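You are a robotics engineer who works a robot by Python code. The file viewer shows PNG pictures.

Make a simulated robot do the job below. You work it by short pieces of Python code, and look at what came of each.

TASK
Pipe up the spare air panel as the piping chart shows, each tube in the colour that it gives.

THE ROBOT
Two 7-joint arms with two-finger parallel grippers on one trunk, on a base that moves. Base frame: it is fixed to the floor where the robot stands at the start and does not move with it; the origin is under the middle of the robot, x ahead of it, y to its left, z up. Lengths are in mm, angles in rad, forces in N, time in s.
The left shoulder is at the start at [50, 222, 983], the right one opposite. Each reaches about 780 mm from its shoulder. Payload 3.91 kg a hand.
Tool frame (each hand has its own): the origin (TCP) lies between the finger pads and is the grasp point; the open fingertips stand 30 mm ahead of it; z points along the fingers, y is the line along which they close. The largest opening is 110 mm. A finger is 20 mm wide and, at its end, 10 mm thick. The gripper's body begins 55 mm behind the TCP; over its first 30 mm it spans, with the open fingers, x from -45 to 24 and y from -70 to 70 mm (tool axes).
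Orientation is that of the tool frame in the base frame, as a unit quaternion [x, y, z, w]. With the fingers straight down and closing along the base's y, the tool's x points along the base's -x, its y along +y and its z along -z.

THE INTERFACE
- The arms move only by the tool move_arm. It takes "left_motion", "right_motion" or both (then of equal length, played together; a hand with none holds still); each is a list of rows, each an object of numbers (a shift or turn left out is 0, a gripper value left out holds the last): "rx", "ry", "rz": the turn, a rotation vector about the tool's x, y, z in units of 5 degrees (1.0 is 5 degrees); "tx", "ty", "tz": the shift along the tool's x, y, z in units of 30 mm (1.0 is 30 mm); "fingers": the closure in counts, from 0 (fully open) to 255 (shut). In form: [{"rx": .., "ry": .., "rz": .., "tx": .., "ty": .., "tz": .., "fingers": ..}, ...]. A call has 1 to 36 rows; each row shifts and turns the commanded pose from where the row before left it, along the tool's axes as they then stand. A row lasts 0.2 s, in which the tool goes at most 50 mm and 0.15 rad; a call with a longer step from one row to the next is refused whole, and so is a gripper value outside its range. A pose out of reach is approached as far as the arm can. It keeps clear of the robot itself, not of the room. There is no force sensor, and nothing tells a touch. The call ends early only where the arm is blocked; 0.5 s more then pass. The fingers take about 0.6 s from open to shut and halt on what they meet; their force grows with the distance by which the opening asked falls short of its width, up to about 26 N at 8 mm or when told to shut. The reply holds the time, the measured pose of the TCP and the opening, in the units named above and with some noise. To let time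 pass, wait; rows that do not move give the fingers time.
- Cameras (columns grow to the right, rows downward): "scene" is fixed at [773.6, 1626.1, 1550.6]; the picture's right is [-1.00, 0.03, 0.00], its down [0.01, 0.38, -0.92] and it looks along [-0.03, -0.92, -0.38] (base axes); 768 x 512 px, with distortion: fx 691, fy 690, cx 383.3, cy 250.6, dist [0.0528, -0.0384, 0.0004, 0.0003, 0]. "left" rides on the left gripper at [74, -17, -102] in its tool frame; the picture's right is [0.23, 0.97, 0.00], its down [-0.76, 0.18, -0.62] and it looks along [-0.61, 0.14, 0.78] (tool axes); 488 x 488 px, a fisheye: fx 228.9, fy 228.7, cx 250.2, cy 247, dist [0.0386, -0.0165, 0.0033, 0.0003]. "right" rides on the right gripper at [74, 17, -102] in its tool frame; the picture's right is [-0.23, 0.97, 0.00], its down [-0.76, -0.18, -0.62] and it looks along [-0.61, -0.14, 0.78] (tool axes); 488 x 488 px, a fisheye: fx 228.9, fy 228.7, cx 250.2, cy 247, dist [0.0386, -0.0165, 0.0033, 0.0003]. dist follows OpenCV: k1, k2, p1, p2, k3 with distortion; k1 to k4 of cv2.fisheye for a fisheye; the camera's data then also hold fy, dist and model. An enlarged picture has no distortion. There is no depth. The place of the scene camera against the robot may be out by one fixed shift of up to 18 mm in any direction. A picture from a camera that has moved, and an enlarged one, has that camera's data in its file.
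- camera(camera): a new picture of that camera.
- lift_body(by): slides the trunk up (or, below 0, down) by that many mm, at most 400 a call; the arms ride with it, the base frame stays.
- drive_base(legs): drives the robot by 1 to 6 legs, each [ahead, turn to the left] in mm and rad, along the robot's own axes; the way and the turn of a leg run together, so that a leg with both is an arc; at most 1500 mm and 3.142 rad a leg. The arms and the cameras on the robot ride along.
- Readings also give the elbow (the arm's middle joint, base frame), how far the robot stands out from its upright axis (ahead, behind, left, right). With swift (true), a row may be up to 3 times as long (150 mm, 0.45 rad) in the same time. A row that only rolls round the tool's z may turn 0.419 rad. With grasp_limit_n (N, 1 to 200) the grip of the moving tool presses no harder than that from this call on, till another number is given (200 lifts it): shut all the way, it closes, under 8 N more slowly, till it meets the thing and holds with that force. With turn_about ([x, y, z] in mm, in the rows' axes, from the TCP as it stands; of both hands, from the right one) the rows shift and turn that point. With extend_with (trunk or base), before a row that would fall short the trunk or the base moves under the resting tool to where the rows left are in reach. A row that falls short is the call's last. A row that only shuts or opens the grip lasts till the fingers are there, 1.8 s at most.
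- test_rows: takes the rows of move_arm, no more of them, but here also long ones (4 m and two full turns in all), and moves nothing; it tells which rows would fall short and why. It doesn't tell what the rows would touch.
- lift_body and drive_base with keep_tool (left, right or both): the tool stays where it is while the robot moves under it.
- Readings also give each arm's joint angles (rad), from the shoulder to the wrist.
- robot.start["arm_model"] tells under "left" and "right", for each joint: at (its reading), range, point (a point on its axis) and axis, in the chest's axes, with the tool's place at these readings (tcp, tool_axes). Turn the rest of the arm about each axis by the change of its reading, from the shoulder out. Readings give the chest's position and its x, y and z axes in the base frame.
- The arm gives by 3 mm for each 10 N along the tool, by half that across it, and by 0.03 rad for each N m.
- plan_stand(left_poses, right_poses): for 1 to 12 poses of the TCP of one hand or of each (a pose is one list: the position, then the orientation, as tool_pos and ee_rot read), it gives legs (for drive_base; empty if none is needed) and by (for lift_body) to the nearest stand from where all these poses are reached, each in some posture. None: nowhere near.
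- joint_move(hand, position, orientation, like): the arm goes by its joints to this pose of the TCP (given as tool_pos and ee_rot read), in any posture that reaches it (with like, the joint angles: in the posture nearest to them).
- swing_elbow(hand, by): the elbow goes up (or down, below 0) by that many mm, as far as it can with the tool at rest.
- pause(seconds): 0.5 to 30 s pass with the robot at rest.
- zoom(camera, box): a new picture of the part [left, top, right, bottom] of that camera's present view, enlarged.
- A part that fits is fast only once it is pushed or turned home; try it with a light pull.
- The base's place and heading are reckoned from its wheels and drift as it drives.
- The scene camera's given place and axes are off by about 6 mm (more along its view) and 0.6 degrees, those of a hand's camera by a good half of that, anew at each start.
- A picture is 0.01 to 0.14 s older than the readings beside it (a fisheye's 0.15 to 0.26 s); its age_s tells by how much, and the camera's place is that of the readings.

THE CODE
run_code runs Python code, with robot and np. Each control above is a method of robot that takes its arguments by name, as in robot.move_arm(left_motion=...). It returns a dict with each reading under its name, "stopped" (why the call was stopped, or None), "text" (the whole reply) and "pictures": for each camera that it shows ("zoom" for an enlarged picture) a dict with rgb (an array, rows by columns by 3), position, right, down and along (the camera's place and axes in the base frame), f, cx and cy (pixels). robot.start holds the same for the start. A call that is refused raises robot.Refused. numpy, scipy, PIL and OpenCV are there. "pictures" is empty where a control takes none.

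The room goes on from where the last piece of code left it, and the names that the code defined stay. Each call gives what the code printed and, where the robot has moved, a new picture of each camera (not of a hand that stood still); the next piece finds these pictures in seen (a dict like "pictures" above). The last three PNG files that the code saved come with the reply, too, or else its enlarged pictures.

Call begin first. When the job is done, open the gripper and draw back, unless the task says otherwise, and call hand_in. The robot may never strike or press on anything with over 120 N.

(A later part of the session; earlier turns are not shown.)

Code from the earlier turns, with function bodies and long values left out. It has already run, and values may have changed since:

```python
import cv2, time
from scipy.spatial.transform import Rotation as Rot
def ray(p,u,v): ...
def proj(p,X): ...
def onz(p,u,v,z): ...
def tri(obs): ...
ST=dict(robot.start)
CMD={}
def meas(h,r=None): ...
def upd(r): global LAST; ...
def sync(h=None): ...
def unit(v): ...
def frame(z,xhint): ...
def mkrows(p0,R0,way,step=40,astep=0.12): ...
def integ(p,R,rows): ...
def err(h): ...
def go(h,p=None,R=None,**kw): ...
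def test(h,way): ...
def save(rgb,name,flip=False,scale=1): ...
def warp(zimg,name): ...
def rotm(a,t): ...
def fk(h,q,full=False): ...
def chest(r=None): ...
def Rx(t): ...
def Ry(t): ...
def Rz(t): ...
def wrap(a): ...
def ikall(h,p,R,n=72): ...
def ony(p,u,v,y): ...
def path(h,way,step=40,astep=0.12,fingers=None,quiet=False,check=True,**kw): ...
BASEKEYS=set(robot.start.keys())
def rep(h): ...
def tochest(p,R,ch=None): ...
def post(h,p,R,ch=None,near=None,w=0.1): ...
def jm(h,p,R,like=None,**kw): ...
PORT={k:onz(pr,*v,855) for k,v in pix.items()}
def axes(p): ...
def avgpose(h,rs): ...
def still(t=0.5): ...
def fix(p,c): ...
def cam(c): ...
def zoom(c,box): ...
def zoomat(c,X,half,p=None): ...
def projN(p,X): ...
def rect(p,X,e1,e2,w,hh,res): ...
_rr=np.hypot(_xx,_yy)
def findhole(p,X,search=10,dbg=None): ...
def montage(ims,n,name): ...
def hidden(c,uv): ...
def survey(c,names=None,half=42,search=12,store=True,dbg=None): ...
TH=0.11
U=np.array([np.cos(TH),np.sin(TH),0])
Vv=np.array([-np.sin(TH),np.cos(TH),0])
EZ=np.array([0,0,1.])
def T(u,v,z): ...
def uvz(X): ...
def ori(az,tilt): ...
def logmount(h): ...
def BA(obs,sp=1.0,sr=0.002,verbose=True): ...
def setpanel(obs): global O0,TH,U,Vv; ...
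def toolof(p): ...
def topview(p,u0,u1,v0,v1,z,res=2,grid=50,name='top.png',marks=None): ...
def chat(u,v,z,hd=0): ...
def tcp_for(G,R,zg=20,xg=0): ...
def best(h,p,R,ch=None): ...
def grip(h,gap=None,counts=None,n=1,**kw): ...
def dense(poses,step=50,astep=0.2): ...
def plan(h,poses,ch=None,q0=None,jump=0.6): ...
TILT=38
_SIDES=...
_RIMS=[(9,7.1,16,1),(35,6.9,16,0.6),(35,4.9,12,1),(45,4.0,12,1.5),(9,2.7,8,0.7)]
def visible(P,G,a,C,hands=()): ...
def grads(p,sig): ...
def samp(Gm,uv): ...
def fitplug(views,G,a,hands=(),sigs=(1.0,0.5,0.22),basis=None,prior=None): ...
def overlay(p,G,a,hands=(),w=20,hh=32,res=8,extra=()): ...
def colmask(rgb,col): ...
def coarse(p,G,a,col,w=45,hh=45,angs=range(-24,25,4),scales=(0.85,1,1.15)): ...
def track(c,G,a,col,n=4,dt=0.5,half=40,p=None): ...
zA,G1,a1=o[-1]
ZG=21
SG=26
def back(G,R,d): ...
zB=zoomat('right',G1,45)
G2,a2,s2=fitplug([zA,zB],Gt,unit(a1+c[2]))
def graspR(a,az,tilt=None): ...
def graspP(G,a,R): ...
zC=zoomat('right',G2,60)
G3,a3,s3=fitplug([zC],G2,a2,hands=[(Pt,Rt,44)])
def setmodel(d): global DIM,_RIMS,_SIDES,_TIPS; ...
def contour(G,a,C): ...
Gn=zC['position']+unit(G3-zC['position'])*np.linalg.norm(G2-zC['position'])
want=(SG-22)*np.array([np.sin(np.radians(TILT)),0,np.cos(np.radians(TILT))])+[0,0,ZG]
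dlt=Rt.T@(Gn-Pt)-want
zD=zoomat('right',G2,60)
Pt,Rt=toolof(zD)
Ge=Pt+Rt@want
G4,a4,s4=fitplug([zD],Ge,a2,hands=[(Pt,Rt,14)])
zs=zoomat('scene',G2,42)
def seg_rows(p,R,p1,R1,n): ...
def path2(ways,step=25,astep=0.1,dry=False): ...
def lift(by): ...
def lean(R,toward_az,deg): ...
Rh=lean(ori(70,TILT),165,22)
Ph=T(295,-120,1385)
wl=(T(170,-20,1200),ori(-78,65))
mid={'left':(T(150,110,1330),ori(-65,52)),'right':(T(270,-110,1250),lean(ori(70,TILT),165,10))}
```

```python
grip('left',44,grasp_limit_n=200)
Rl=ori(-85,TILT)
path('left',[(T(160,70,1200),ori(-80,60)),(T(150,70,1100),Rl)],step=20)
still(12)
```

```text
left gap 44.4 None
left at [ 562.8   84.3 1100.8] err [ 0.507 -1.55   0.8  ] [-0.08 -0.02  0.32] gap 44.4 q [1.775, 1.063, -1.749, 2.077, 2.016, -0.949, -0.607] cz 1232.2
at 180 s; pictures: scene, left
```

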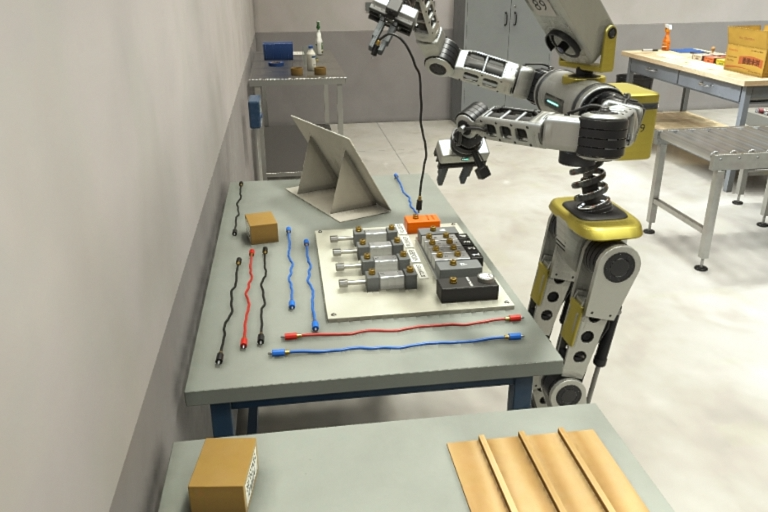

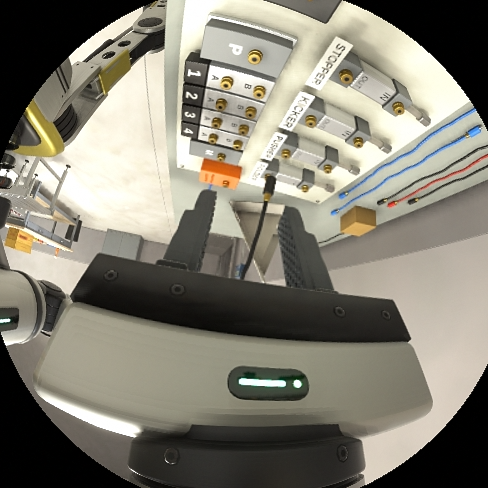

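```python
def look_plug(h,G,a,col,w=30,half=45,scales=(0.9,1,1.1)):
    z=zoomat(h,G,half);c=coarse(z,G,a,col,w,w,scales=scales);return z,c
def locate(h,G,col,az1,az2,a=-EZ,d1=90,d2=75,wait=2,name='a.png',w=35):
    R=ori(az1,TILT);go(h,back(G,R,d1),R,step=25,quiet=True);still(wait)
    zA,cA=look_plug(h,G,a,col,w,55,(0.85,1,1.15));G1,a1,s1=fitplug([zA],cA[1],cA[2])
    if np.linalg.norm(G1-G)>60 or cA[0]<1.0: save(overlay(zA,G1,a1,w=60,hh=60,res=5),name);raise RuntimeError('doubtful first view %s %s'%(cA[0],uvz(G1)))
    R=ori(az2,TILT);go(h,back(G1,R,d2),R,step=25,quiet=True);still(wait)
    zB,cB=look_plug(h,G1,a1,col,20,45)
    Gt,e=tri([(zA,*proj(zA,G1)),(zB,*proj(zB,cB[1]))]);G2,a2,s2=fitplug([zA,zB],Gt,unit(a1+cB[2]))
    print('located',uvz(G2).round(1),'axis',a2.round(2),'scores %.2f %.2f %.1f'%(cA[0],cB[0],s2),'miss',e,'moved from single view %.1f'%np.linalg.norm(G2-G1))
    IM[:]=[overlay(z,G2,a2,res=6) for z in (zA,zB)];save(np.hstack(IM),name)
    assert e[0]<2.5 and cB[0]>1.0
    return G2,a2
IM=[]
HOLD={}
def take(h,G,a,az,name='a.png',tilt=None,gap=44):
    tilt=tilt or TILT
    Rg=graspR(a,az,tilt);Pg=graspP(G,a,Rg);hd=unit(Rg[:,2]-a*(a@Rg[:,2]))
    path(h,[(Pg-55*hd,Rg,25),(Pg,Rg,15)],quiet=True);still(1)
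    zC=zoomat(h,G,60);Pt,Rt=toolof(zC)
    G3,a3,s3=fitplug([zC],G,a,hands=[(Pt,Rt,gap)],sigs=(1.5,0.8,0.3))
    Gn=zC['position']+unit(G3-zC['position'])*np.linalg.norm(G-zC['position'])
    at=np.array([np.sin(np.radians(tilt)),0,np.cos(np.radians(tilt))]);want=(SG-22)*at+[0,0,ZG]
    dlt=Rt.T@(Gn-Pt)-want;print('correction',dlt.round(1),'plug moved %.1f, depth %.1f'%(np.linalg.norm(Gn-G),np.linalg.norm(G3-Gn)))
    IM.append(overlay(zC,G3,a3,res=6));save(np.hstack(IM),name)
    assert np.linalg.norm(dlt)<8 and np.linalg.norm(Gn-G)<4
    go(h,CMD[h][0]+Rt@dlt,quiet=True,check=False)
    grip(h,20);grip(h,counts=255,grasp_limit_n=200);still(0.5)
    zD=zoomat(h,G,60);Pt,Rt=toolof(zD);Ge=Pt+Rt@want
    G4,a4,s4=fitplug([zD],Ge,Rt@at,hands=[(Pt,Rt,14)]);print('in tool',(Rt.T@(G4-Pt)).round(1),(Rt.T@a4).round(2))
    IM.append(overlay(zD,G4,a4,[(Pt,Rt,14)],res=6));save(np.hstack(IM),name)
    HOLD[h]=(want,at)
HOLD['right']=(want,np.array([np.sin(np.radians(TILT)),0,np.cos(np.radians(TILT))]))
G0,e=tri([(fix(seen['left'],'left'),270,185),(fix(seen['scene'],'scene'),419,205)]);print(uvz(G0),e)
go('right',CMD['right'][0]+[0,0,50],step=10);G0=G0+[0,0,50]
G2,a2=locate('left',G0,'black',-95,-55,wait=4)
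```

```text
[205.902 -79.891 977.333] [2.15, 2.15]
right at [ 727.9  -83.7 1433.8] err [ 0.444  3.21  -1.2  ] [ 0.03 -0.06  0.34] gap 13.1 q [1.932, 0.298, -0.855, 1.11, 1.461, -1.674, -0.466] cz 1232.2
located [ 200.4  -68.1 1031.1] axis [ 0.07  0.08 -0.99] scores 1.92 1.84 6.0 miss [0.43, 0.43] moved from single view 11.4
at 204 s; pictures: scene, right, left, a.png
```

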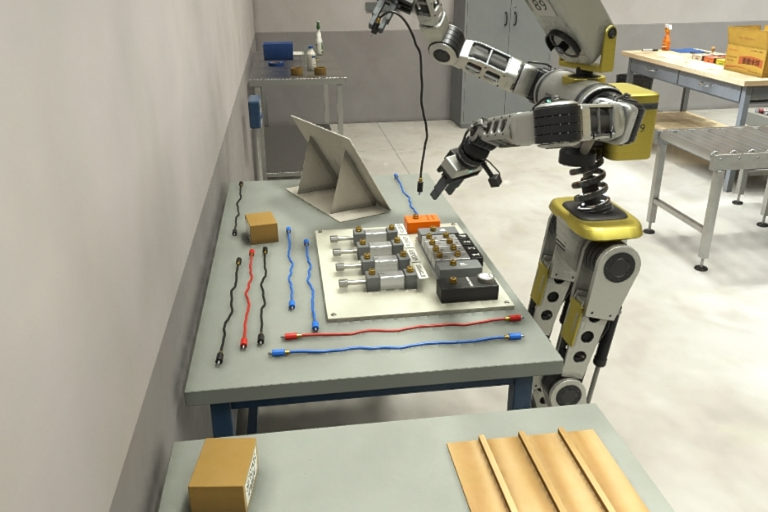

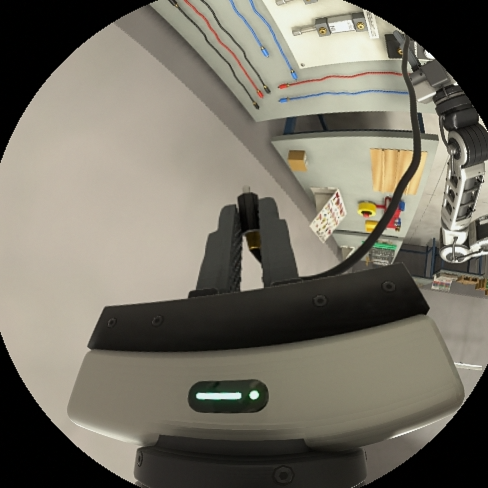

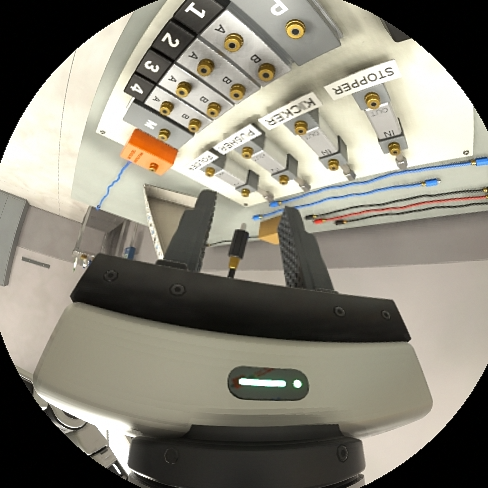

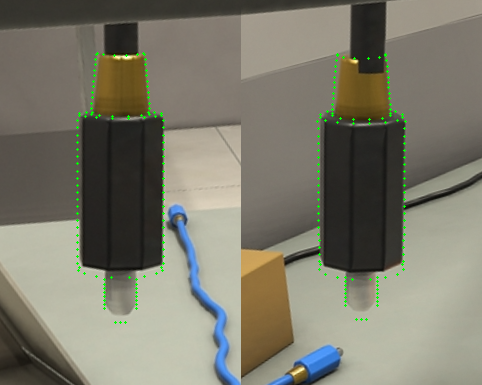

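```python
def calm(h,G,a,col,tol=0.5,tmax=60,w=30):
    p=cam(h);t=0
    while True:
        z,c=look_plug(h,G,a,col,w,50);G,a,s=fitplug([z],c[1],c[2]);dm=0
        for dt in (0.5,0.8):
            still(dt);z2=zoomat(h,G,50,p);G_,a_,s=fitplug([z2],G,a,sigs=(2,1,0.4))
            w_=unit(G-z['position']);d=G_-G;dm=max(dm,np.linalg.norm(d-w_*(d@w_)))
        if dm<tol or t>tmax: print('calm after',t,'swing %.1f'%dm);return G_,a_
        dt=min(15,4+3*dm);still(dt);t+=dt
G1,a1=calm('left',G2,a2,'black')
G2,a2=locate('left',G1,'black',-55,-95,a=a1,wait=2)
take('left',G2,a2,-60)
```

```text
calm after 66.75401955029405 swing 0.2
located [ 202.6  -72.8 1029.2] axis [ 0.07  0.08 -0.99] scores 1.85 1.88 6.7 miss [0.11, 0.11] moved from single view 2.3
correction [-2.6 -4.1 -1. ] plug moved 2.6, depth 0.2
left gap 19.6 None
left gap 13.4 None
in tool [ 2.2  0.2 23.7] [0.63 0.   0.77]
at 366 s; pictures: scene, left, a.png
```

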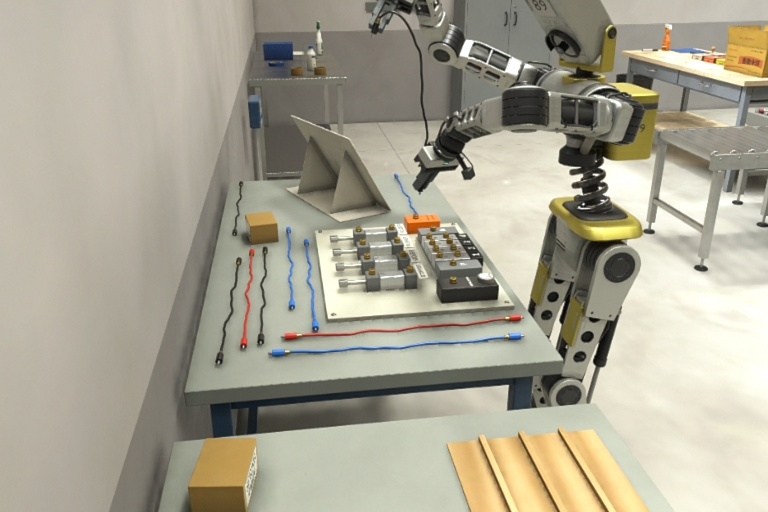

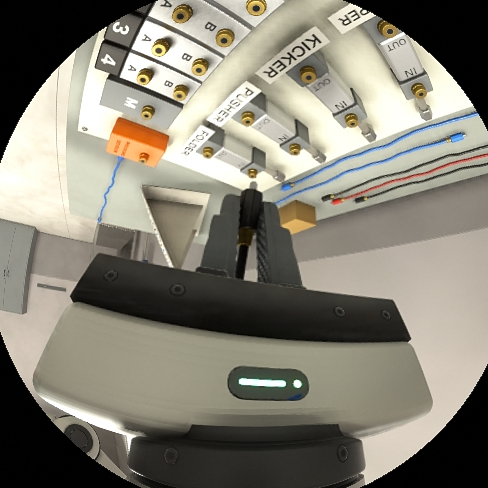

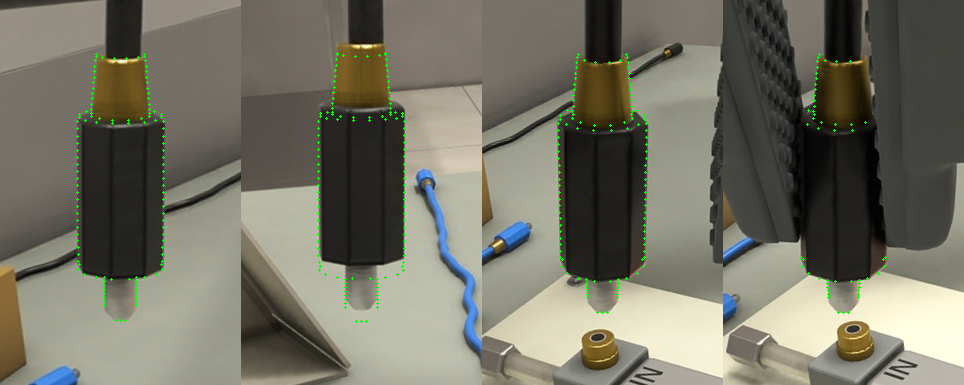

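```python
def resync(h,n=1):
    p=cam(h);P,R=toolof(p);Pm,Rm=meas(h);CMD[h]=(0.7*P+0.3*Pm,R)
def poseFor(h,tip,az,a=-EZ):
    """tool pose that puts the held plug's tip at tip, its axis along a, the hand heading az"""
    g,at=HOLD[h];d=np.array([np.cos(np.radians(az)+TH),np.sin(np.radians(az)+TH),0])
    R=frame(a,d)@frame(at,[0,0,1]).T
    return np.array(tip,float)-R@(g+22*at),R
def plugnow(h,pose=None):
    P,R=pose or CMD[h];g,at=HOLD[h];return P+R@g,R@at
resync('left');resync('right')
wL=poseFor('left',T(150,-50,975),-40);wR1=poseFor('right',PORT['PI']+[0,0,300],75);wR=poseFor('right',PORT['PI']+[0,0,60],75)
print(plan('right',[CMD['right'],wR1,wR,poseFor('right',PORT['PI']-9*EZ,75)],q0=ST['right_joint angles'])[0],plan('left',[CMD['left'],wL,poseFor('left',PORT['B4'],-20)],q0=ST['left_joint angles'])[0])
t0=time.time()
path2([{'left':wL,'right':wR1},{'right':wR}],step=20);still(1);print(time.time()-t0)
z=zoomat('scene',T(250,-100,980),110);save(z['rgb'],'a.png')
```

```text
0.45 0.23
right at [ 778.6 -120.3  968. ] err [ 0.623 -1.303  2.152] [-0.02 -0.22  0.07] gap 13.3 q [1.023, 0.468, -0.949, 1.155, 1.475, -1.206, -0.867] cz 1233.9
7.864077568054199
at 379 s; pictures: scene, right, left, a.png
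```

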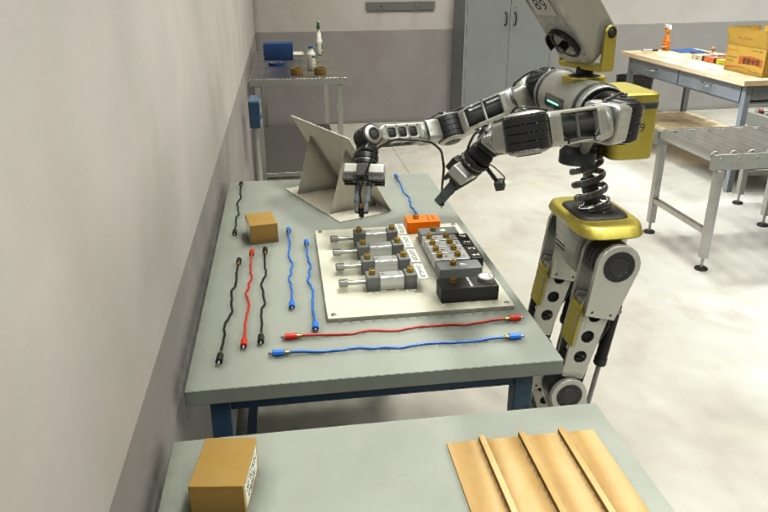

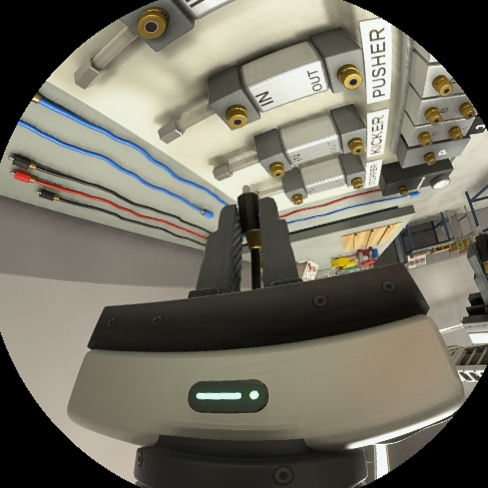

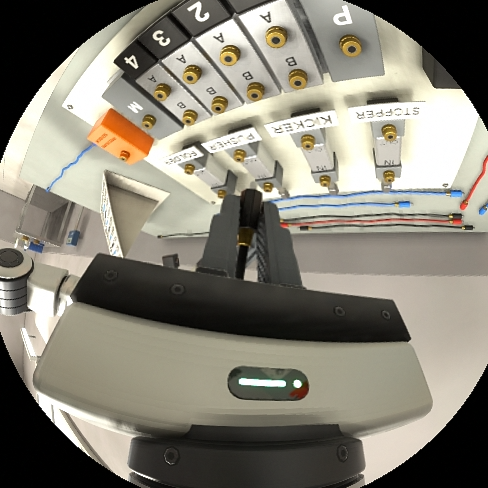

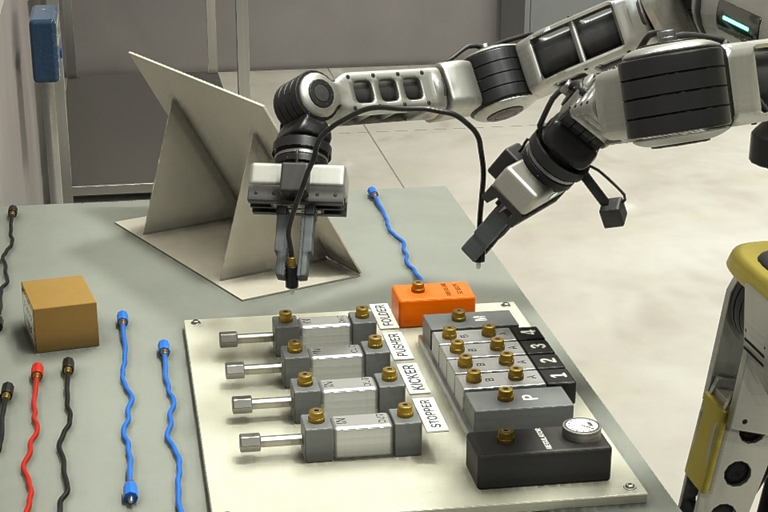

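```python
def findhole2(p,X,search=5,dbg=None):
    """hole centre by its light ring and dark disc; copes with slanting views"""
    w=search+9;im=rect(p,X,[1,0,0],[0,1,0],w,w,6);f=im.astype(np.float32)
    brass=np.clip(((f[...,0]+f[...,1])/2-f[...,2])/(f.max(2)+10)/0.35,0,1)*(f[...,1]>0.55*f[...,0])
    K=((_rr>4.3)&(_rr<6.3)).astype(np.float32);K/=K.sum();K2=(_rr<3.4).astype(np.float32);K2/=K2.sum()
    s=cv2.filter2D(brass.astype(np.float32),-1,K)-cv2.filter2D(brass.astype(np.float32),-1,K2)
    m=54;s[:m]=s[-m:]=-1;s[:,:m]=s[:,-m:]=-1;j,i=np.unravel_index(np.argmax(s),s.shape);sc_=float(s[j,i])
    ci,cj=float(i),float(j);yy,xx=np.mgrid[0:im.shape[0],0:im.shape[1]]
    for it in range(3):
        rr=np.hypot(xx-ci,yy-cj)/6;wgt=np.clip((0.75-brass)/0.5,0,1)*(rr<5.0)
        if wgt.sum()<50: return None
        ci=(wgt*xx).sum()/wgt.sum();cj=(wgt*yy).sum()/wgt.sum()
    rad=np.sqrt(wgt.sum()/np.pi)/6
    if sc_<0.55 or not 2.5<rad<4.6: return None
    Xn=np.array(X,float)+[ci/6-w,cj/6-w,0];return Xn,proj(p,Xn),sc_,rad
def anchor(z,k,search=6):
    f=findhole2(z,PORT[k],search)
    if f is None: return None
    o,d=ray(z,*f[1]);e=PORT[k]-o;e=e-d*(e@d);q=dict(z);q['position']=z['position']+e;q['shift']=e;return q
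def ring(k,r=3.7): return [PORT[k]+r*np.array([np.cos(t),np.sin(t),0]) for t in np.arange(12)*np.pi/6]
def hover(h,k,name='a.png',other=True,update=True):
    o='left' if h=='right' else 'right';X=PORT[k]+[0,0,20]
    p1=cam(h);z1=zoomat(h,X,45,p1);q1=anchor(z1,k);views=[]
    if q1 is None: print('own camera: hole not found');q1=dict(z1);q1['shift']=np.zeros(3)
    Pt,Rt=toolof(z1);Pt=Pt+q1['shift'];views=[q1];hands=[(Pt,Rt,14)];G,a=plugnow(h,(Pt,Rt))
    if other:
        p2=cam(o);dist=np.linalg.norm(X-p2['position']);z2=zoomat(o,X,max(22,int(8500/dist)),p2);q2=anchor(z2,k,8)
        if q2 is None: print('other camera: hole not found');q2=dict(z2);q2['shift']=np.zeros(3)
        views.append(q2)
    G1,a1,s=fitplug(views,G,a,hands=hands,sigs=(1.2,0.6,0.25),prior=lambda G_,a_:30*(a_@Rt[:,1])**2*20+0.01*np.sum((G_-G)**2))
    off=G1+22*a1-PORT[k]
    print(k,'tip off (u,v,z)',np.array([off@U,off@Vv,off[2]]).round(2),'lean',np.degrees([a1@U,a1@Vv]).round(1),'in tool',(Rt.T@(G1-Pt)).round(1),'angle %.1f'%np.degrees(np.arctan2(a1@Rt[:,0],a1@Rt[:,2])),'shifts',[round(float(np.linalg.norm(v['shift'])),1) for v in views],'score %.1f'%s)
    save(np.hstack([overlay(v,G1+10*a1*0,a1,hands,w=22,hh=42,res=7,extra=ring(k)) for v in views]),name)
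    if update: HOLD[h]=(Rt.T@(G1-Pt),Rt.T@a1)
    return off,a1
path2([{'left':poseFor('left',T(170,-70,985),-5),'right':poseFor('right',PORT['PI']+[0,0,9],75)}],step=12);still(1)
off,a1=hover('right','PI',update=False)
```

```text
left at [ 584.7  -52.7 1027.2] err [-0.06  -1.321 -0.348] [-0.16 -0.07  0.16] gap 13.5 q [1.59, 0.232, -1.791, 2.1, 0.827, -1.543, 1.861] cz 1234.0
right at [ 778.4 -116.7  918.6] err [0.423 2.297 3.752] [-0.02 -0.22  0.07] gap 13.3 q [0.956, 0.421, -0.951, 1.054, 1.459, -1.136, -0.967] cz 1234.0
PI tip off (u,v,z) [1.88 2.92 9.98] lean [-0.1  0. ] in tool [ 2.  0. 26.] angle 37.9 shifts [1.6, 1.1] score 7.7
at 382 s; pictures: scene, right, left, a.png
```

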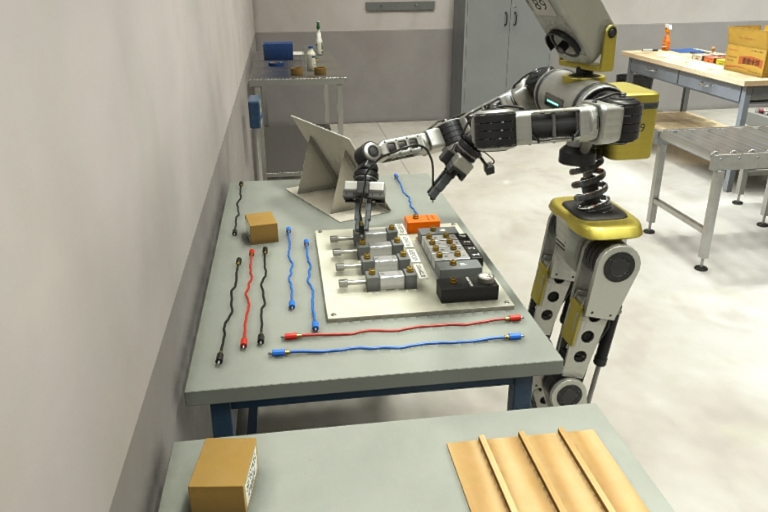

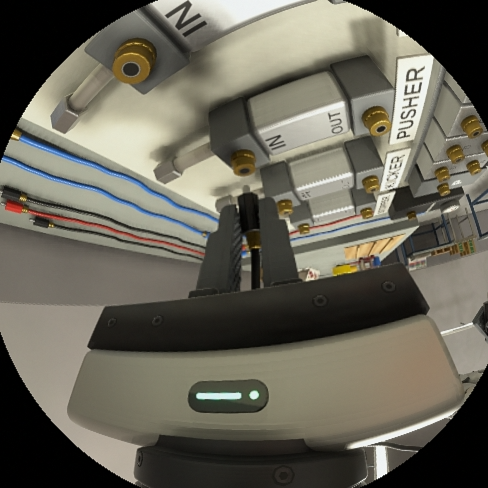

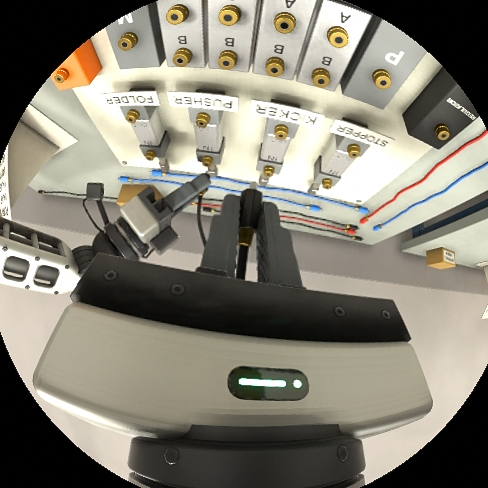

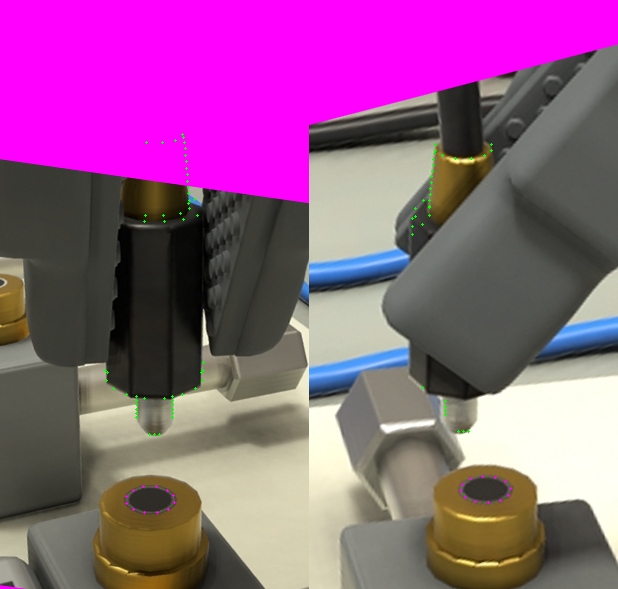

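```python
def nudge(h,d,step=4): return go(h,CMD[h][0]+np.array(d,float),step=step,quiet=True,check=False)
def hover(h,k,name='a.png',other=True,update=True):
    o='left' if h=='right' else 'right';X=PORT[k]+[0,0,26]
    p1=cam(h);z1=zoomat(h,X,52,p1);q1=anchor(z1,k);views=[]
    if q1 is None: print('own camera: hole not found');q1=dict(z1);q1['shift']=np.zeros(3)
    Pt,Rt=toolof(z1);Pt=Pt+q1['shift'];views=[q1];hands=[(Pt,Rt,14)];G,a=plugnow(h,(Pt,Rt))
    if other:
        p2=cam(o);dist=np.linalg.norm(X-p2['position']);z2=zoomat(o,X,max(22,int(8500/dist)),p2);q2=anchor(z2,k,8)
        if q2 is None: print('other camera: hole not found');q2=dict(z2);q2['shift']=np.zeros(3)
        views.append(q2)
    G1,a1,s=fitplug(views,G,a,hands=hands,sigs=(1.2,0.6,0.25),prior=lambda G_,a_:600*(a_@Rt[:,1])**2+0.01*np.sum((G_-G)**2))
    off=G1+22*a1-PORT[k]
    print(k,'tip off (u,v,z)',np.array([off@U,off@Vv,off[2]]).round(2),'lean',np.degrees([a1@U,a1@Vv]).round(1),'in tool',(Rt.T@(G1-Pt)).round(1),'angle %.1f'%np.degrees(np.arctan2(a1@Rt[:,0],a1@Rt[:,2])),'shifts',[round(float(np.linalg.norm(v['shift'])),1) for v in views],'score %.1f'%s)
    IM[:]=[overlay(v,G1,a1,hands,w=20,hh=36,res=7,extra=ring(k)) for v in views];save(np.hstack(IM),name)
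    if update: HOLD[h]=(Rt.T@(G1-Pt),Rt.T@a1)
    return off,a1
def side(c,k,half=None,res=7,hh=30,w=22,dz=12):
    X=PORT[k]+[0,0,dz];p=cam(c);dist=np.linalg.norm(X-p['position']);z=zoomat(c,X,half or max(22,int(7500/dist)),p)
    wv=unit(X-z['position']);e=unit(-EZ-wv*(-EZ@wv));return rect(z,X,np.cross(e,wv),e,w,hh,res)
nudge('right',-off+[0,0,4]);still(0.7)
off,a1=hover('right','PI')
if np.linalg.norm(off[:2])<1.0:
    nudge('right',[-off[0],-off[1],-off[2]+1]);nudge('right',[0,0,-6],2);still(0.5);i1=[side('right','PI'),side('left','PI')];rep('right')
    nudge('right',[0,0,-4],2);still(0.5);i2=[side('right','PI'),side('left','PI')];rep('right')
    save(np.vstack([np.hstack(i1),np.hstack(i2)]),'b.png')
```

```text
PI tip off (u,v,z) [ 0.65 -2.1   3.63] lean [ 0.1 -0.6] in tool [ 1.7  0.  26.9] angle 38.5 shifts [1.2, 1.2] score 7.7
at 384 s; pictures: scene, right, a.png
```

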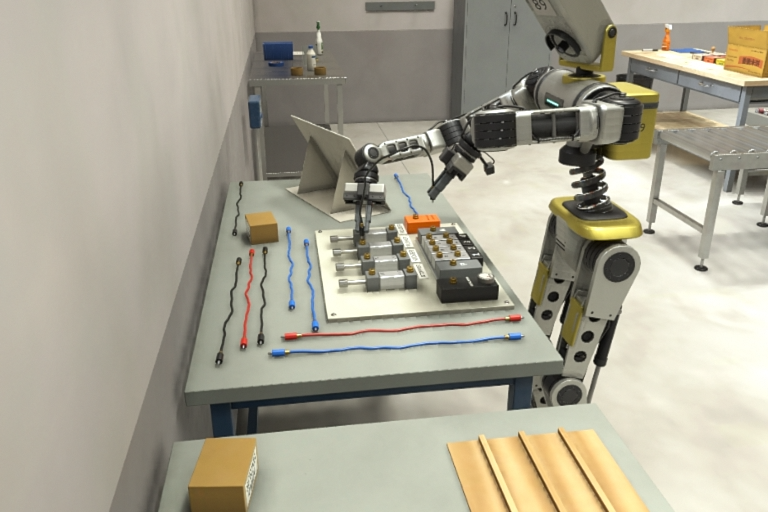

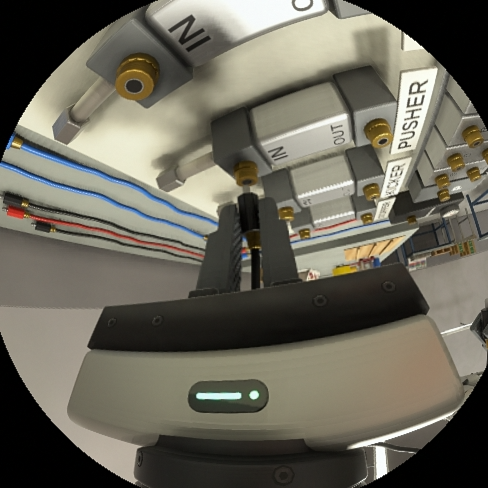

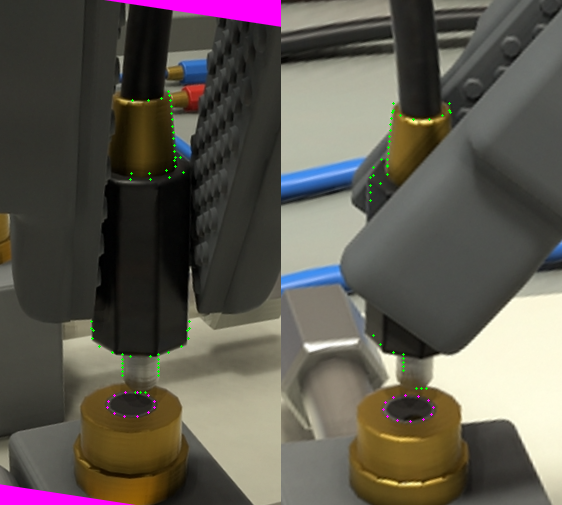

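```python
for i in range(5):
    d=-off+[0,0,4.5];nudge('right',d);still(0.7);o0=off
    off,a1=hover('right','PI');e=off-o0-d;print('  asked',np.array([d@U,d@Vv,d[2]]).round(2),'error',np.array([e@U,e@Vv,e[2]]).round(2),'read',uvz(ST['right_tool_pos']).round(1),ST['chest position'],ST['right_joint angles'])
```

```text
PI tip off (u,v,z) [-0.27  0.32  3.79] lean [ 0.  -0.2] in tool [ 1.5 -0.  27. ] angle 38.2 shifts [0.7, 1.1] score 7.6
  asked [-0.65  2.1   0.87] error [-0.27  0.32 -0.71] read [ 339.9 -159.3  911.7] [190.6, -84.0, 1234.0] [0.944, 0.426, -0.948, 1.056, 1.459, -1.127, -0.977]
PI tip off (u,v,z) [-0.49  0.31  3.72] lean [-0.1 -0.1] in tool [ 1.5  0.1 27. ] angle 38.1 shifts [0.7, 1.1] score 7.6
  asked [ 0.27 -0.32  0.71] error [-0.49  0.31 -0.78] read [ 339.9 -159.4  911.6] [190.6, -84.0, 1234.0] [0.942, 0.426, -0.948, 1.056, 1.459, -1.127, -0.977]
PI tip off (u,v,z) [-0.18 -0.15  4.56] lean [0.3 0.7] in tool [ 1.6  0.1 26.4] angle 37.2 shifts [1.0, 1.1] score 7.7
  asked [ 0.49 -0.31  0.78] error [-0.18 -0.15  0.06] read [ 341.2 -160.6  911.9] [190.6, -84.0, 1234.0] [0.944, 0.429, -0.948, 1.059, 1.461, -1.129, -0.976]
PI tip off (u,v,z) [-0.22 -0.08  4.58] lean [0.3 0.7] in tool [ 1.6  0.1 26.4] angle 37.2 shifts [1.0, 1.1] score 7.7
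  asked [ 0.18  0.15 -0.06] error [-0.22 -0.08  0.08] read [ 341.2 -160.5  911.9] [190.6, -84.0, 1234.0] [0.944, 0.429, -0.948, 1.059, 1.461, -1.129, -0.976]
PI tip off (u,v,z) [-0.2  -0.34  5.5 ] lean [0.2 0.4] in tool [ 1.6  0.  26.7] angle 37.5 shifts [1.8, 1.1] score 8.1
  asked [ 0.22  0.08 -0.08] error [-0.2  -0.34  1.  ] read [ 341.1 -161.2  913.3] [190.6, -83.9, 1234.0] [0.944, 0.429, -0.948, 1.061, 1.461, -1.131, -0.974]
at 390 s; pictures: scene, a.png
```

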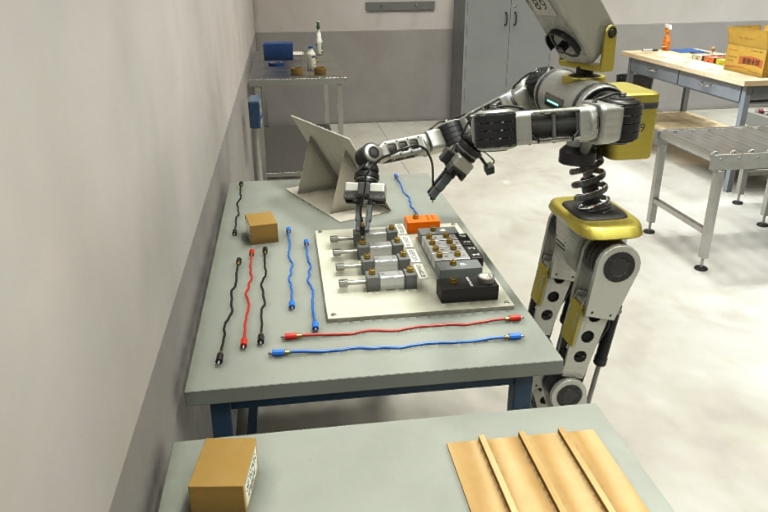

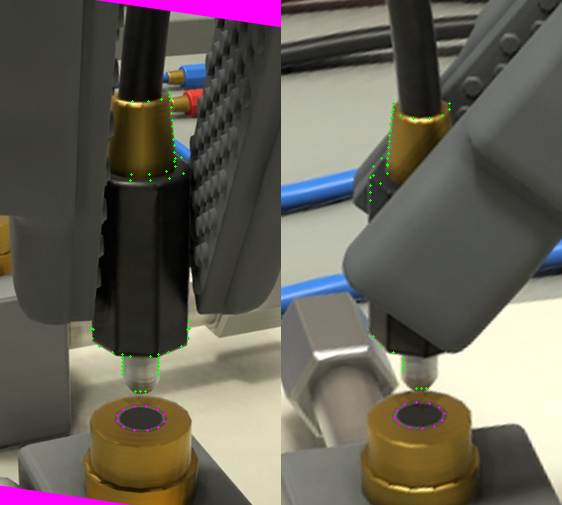

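```python
nudge('right',[0,0,-3.0]);still(0.7)
off,a1=hover('right','PI')
if np.linalg.norm(off[:2])<1.3:
    nudge('right',[-off[0]*0.8,-off[1]*0.8,-off[2]+0.5]);nudge('right',[0,0,-5.5],2);still(0.5);i1=[side('right','PI'),side('left','PI')];rep('right')
    nudge('right',[0,0,-4],2);still(0.5);i2=[side('right','PI'),side('left','PI')];rep('right')
    save(np.hstack(i1+i2),'b.png')
```

```text
PI tip off (u,v,z) [1.03 0.42 2.35] lean [-0.1 -0.3] in tool [ 1.5 -0.  26.9] angle 38.4 shifts [0.5, 1.4] score 7.9
right at [ 777.  -122.   905.1] err [ 1.021 -1.22   4.345] [ 0.21 -0.22  0.25] gap 13.3 q [0.932, 0.421, -0.942, 1.037, 1.466, -1.119, -1.004] cz 1234.1
right at [ 776.3 -122.2  903.3] err [ 0.321 -1.42   6.545] [ 0.31 -0.27  0.14] gap 13.3 q [0.93, 0.417, -0.941, 1.03, 1.464, -1.117, -1.009] cz 1233.4
at 395 s; pictures: scene, right, a.png, b.png
```

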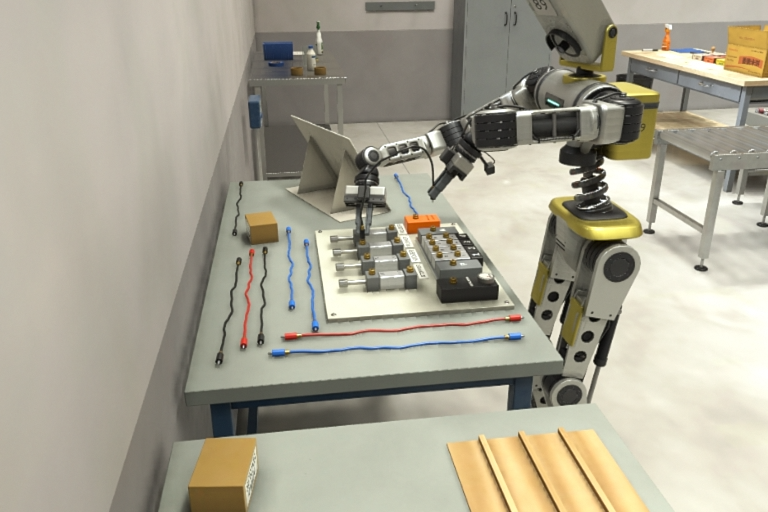

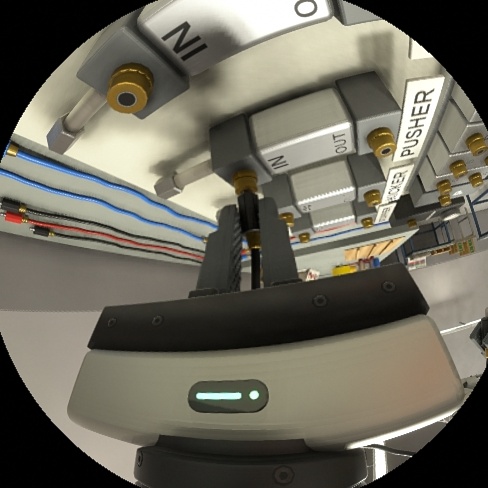

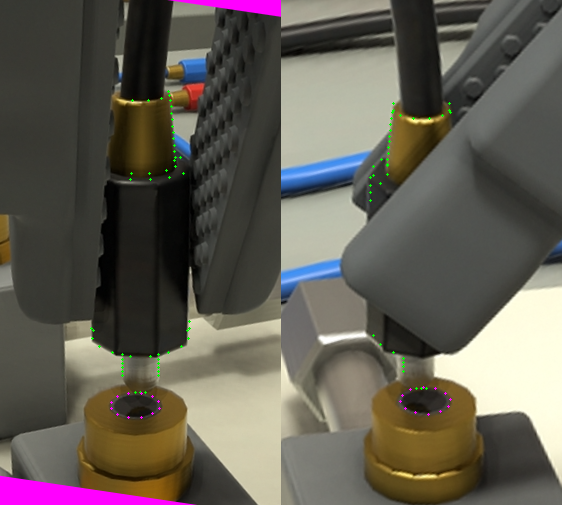

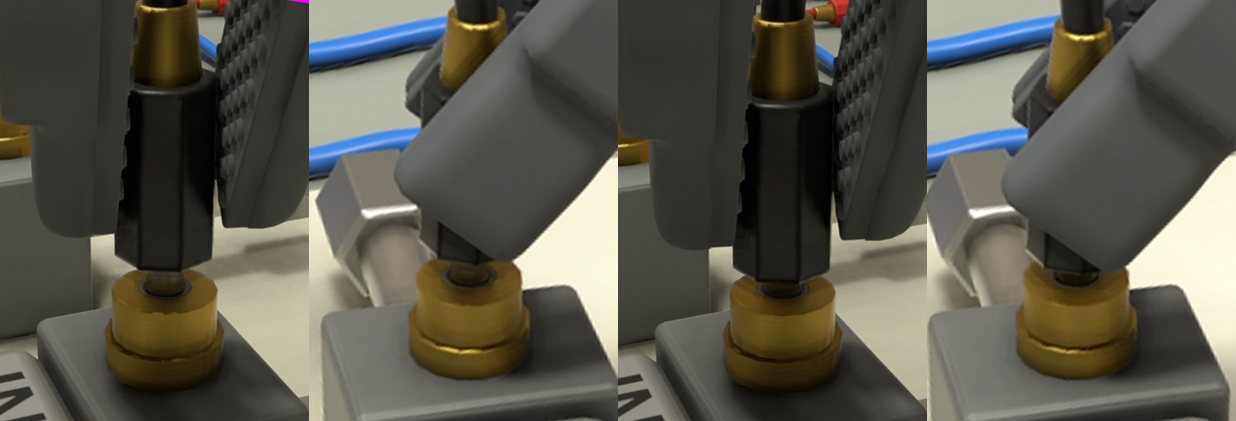

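```python
ims=[]
for i in range(2):
    nudge('right',[0,0,-3],2);still(0.5);ims+=[side('right','PI'),side('left','PI')];rep('right')
save(np.hstack(ims),'b.png')
```

```text
right at [ 777.1 -122.3  902.8] err [ 1.121 -1.52   9.045] [ 0.38 -0.36  0.12] gap 13.3 q [0.929, 0.415, -0.939, 1.025, 1.466, -1.115, -1.016] cz 1233.4
right at [ 777.4 -122.   898.6] err [ 1.421 -1.22   7.845] [ 0.23 -0.34  0.12] gap 13.3 q [0.927, 0.41, -0.941, 1.014, 1.464, -1.112, -1.019] cz 1233.3
at 397 s; pictures: scene, right, b.png
```

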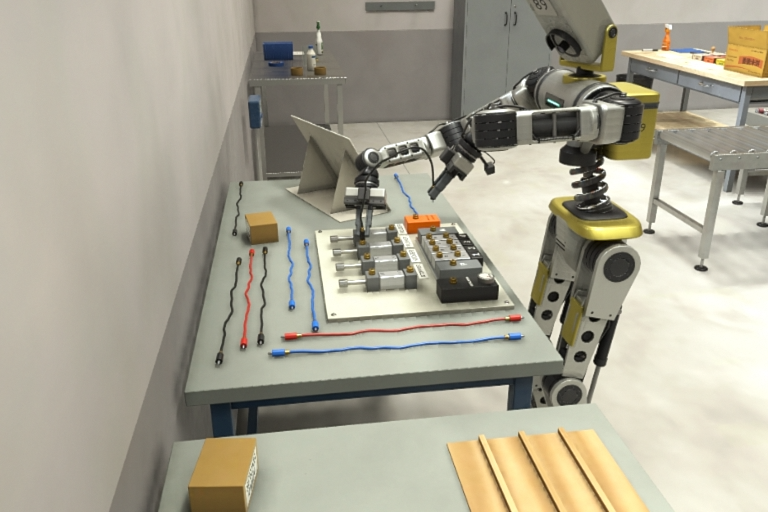

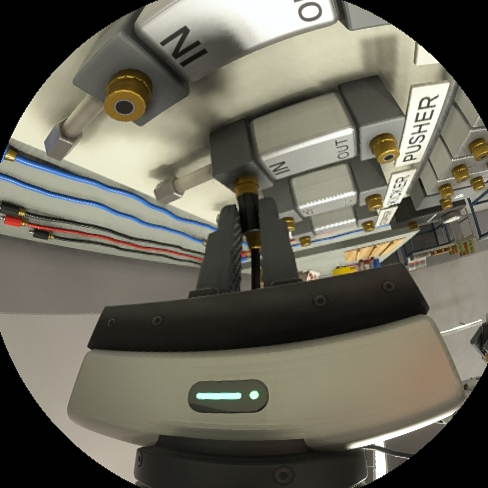

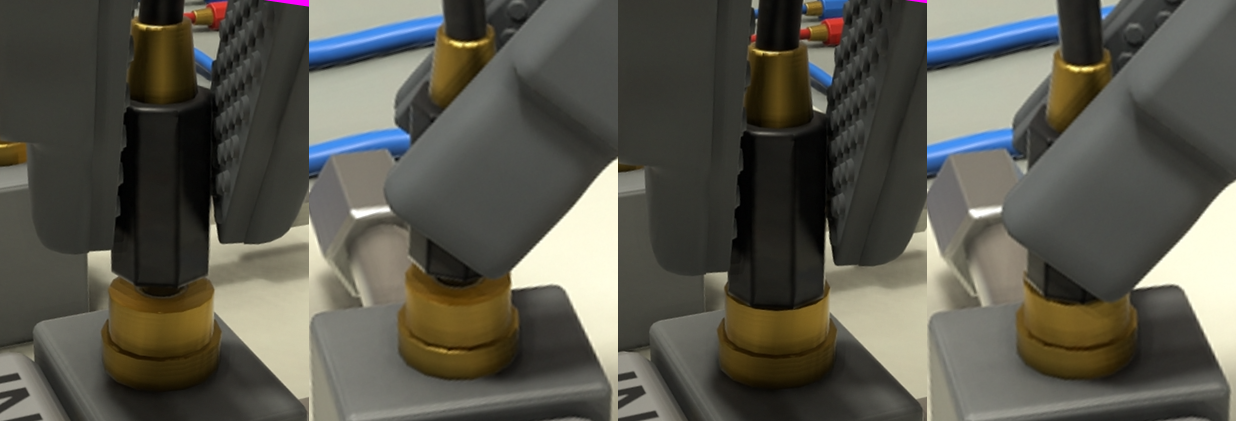

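```python
ims=[]
nudge('right',[0,0,-1.5],2);still(0.5);ims+=[side('left','PI')];rep('right')
nudge('right',[0,0,7.5],3);still(0.5);ims+=[side('left','PI')];rep('right')
nudge('right',[0,0,2.5],2);still(0.5);ims+=[side('left','PI'),side('right','PI')];rep('right')
nudge('right',[0,0,-2.5],2);still(0.5);rep('right')
save(np.hstack(ims),'b.png')
```

```text
right at [ 777.6 -122.1  898.6] err [ 1.621 -1.32   9.345] [ 0.48 -0.13  0.2 ] gap 13.3 q [0.927, 0.407, -0.939, 1.005, 1.47, -1.114, -1.028] cz 1233.7
right at [ 777.8 -121.8  898.7] err [ 1.821 -1.02   1.945] [-0.09  0.14  0.28] gap 13.3 q [0.932, 0.407, -0.942, 1.009, 1.463, -1.122, -1.018] cz 1233.8
right at [ 777.7 -121.8  898.7] err [ 1.721 -1.02  -0.555] [-0.17  0.07  0.25] gap 13.3 q [0.929, 0.41, -0.942, 1.019, 1.459, -1.119, -1.011] cz 1234.6
right at [ 777.5 -121.8  898.7] err [ 1.521 -1.02   1.945] [-0.04 -0.25  0.15] gap 13.3 q [0.927, 0.412, -0.941, 1.023, 1.456, -1.114, -1.009] cz 1233.6
at 401 s; pictures: scene, b.png
```

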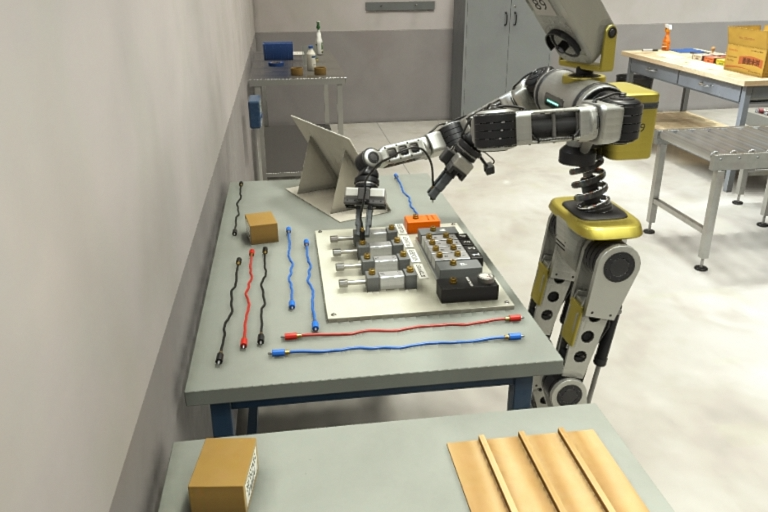

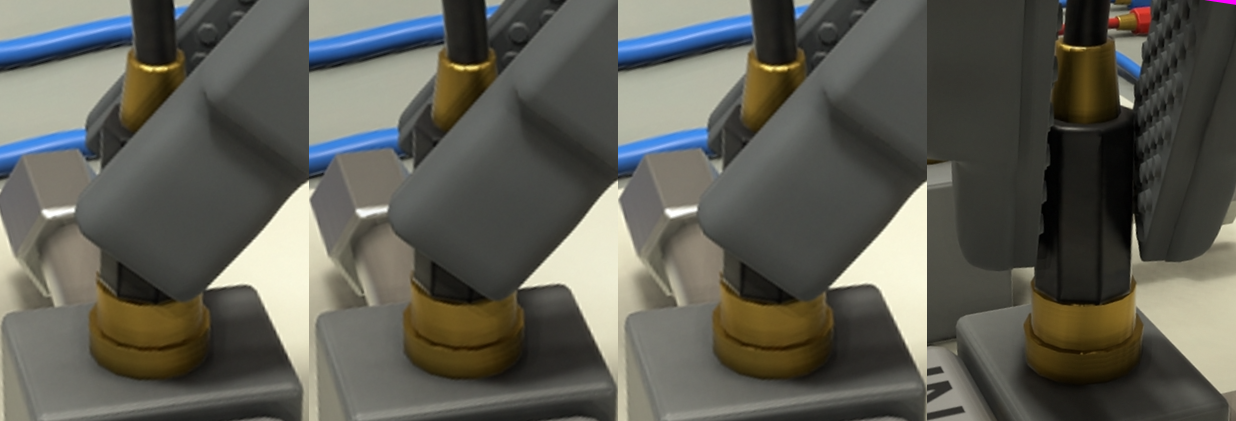

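```python
def hdir(az): return np.array([np.cos(np.radians(az)+TH),np.sin(np.radians(az)+TH),0])
def letgo(h,d=70,up=25,gap=24):
    grip(h,gap);R=CMD[h][1];hd=unit([R[0,2],R[1,2],0])
    path(h,[(CMD[h][0]-20*hd+[0,0,8],None,8),(CMD[h][0]-d*hd+[0,0,up],None,15)],quiet=True);HOLD.pop(h,None)
def watchpose(k,az,d=110,up=110):
    R=ori(az,TILT);return tcp_for(PORT[k]+[0,0,up]-d*hdir(az),R,ZG),R
letgo('right');grip('right',44)
wr=watchpose('B4',80,120,115)
print(plan('right',[CMD['right'],wr],q0=ST['right_joint angles'])[0])
path('right',[(CMD['right'][0]+[0,0,60],None),wr],step=25)
resync('left')
path('left',[poseFor('left',PORT['B4']+[0,0,70],-25)+(20,),poseFor('left',PORT['B4']+[0,0,11],-25)+(12,)]);still(1)
off,a1=hover('left','B4',update=False)
z=zoomat('scene',T(250,-100,940),90);save(z['rgb'],'b.png')
```

```text
right gap 24.3 None
right gap 44.4 None
0.47
right at [ 585.2 -273.8  996. ] err [-2.101  0.708  1.152] [-0.29 -0.13 -0.18] gap 44.4 q [0.548, 1.325, -0.738, 2.065, 1.791, -1.052, -0.878] cz 1232.5
left at [ 583.1 -135.5  918.9] err [-0.382  2.215  2.052] [ 0.27 -0.13  0.11] gap 13.5 q [1.384, 0.033, -1.983, 1.815, 0.564, -1.216, 1.684] cz 1237.0
B4 tip off (u,v,z) [-0.74  2.34 12.24] lean [-1.   0.8] in tool [ 2.4  0.2 23.4] angle 39.2 shifts [2.1, 2.2] score 8.1
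at 411 s; pictures: scene, right, left, a.png, b.png
```

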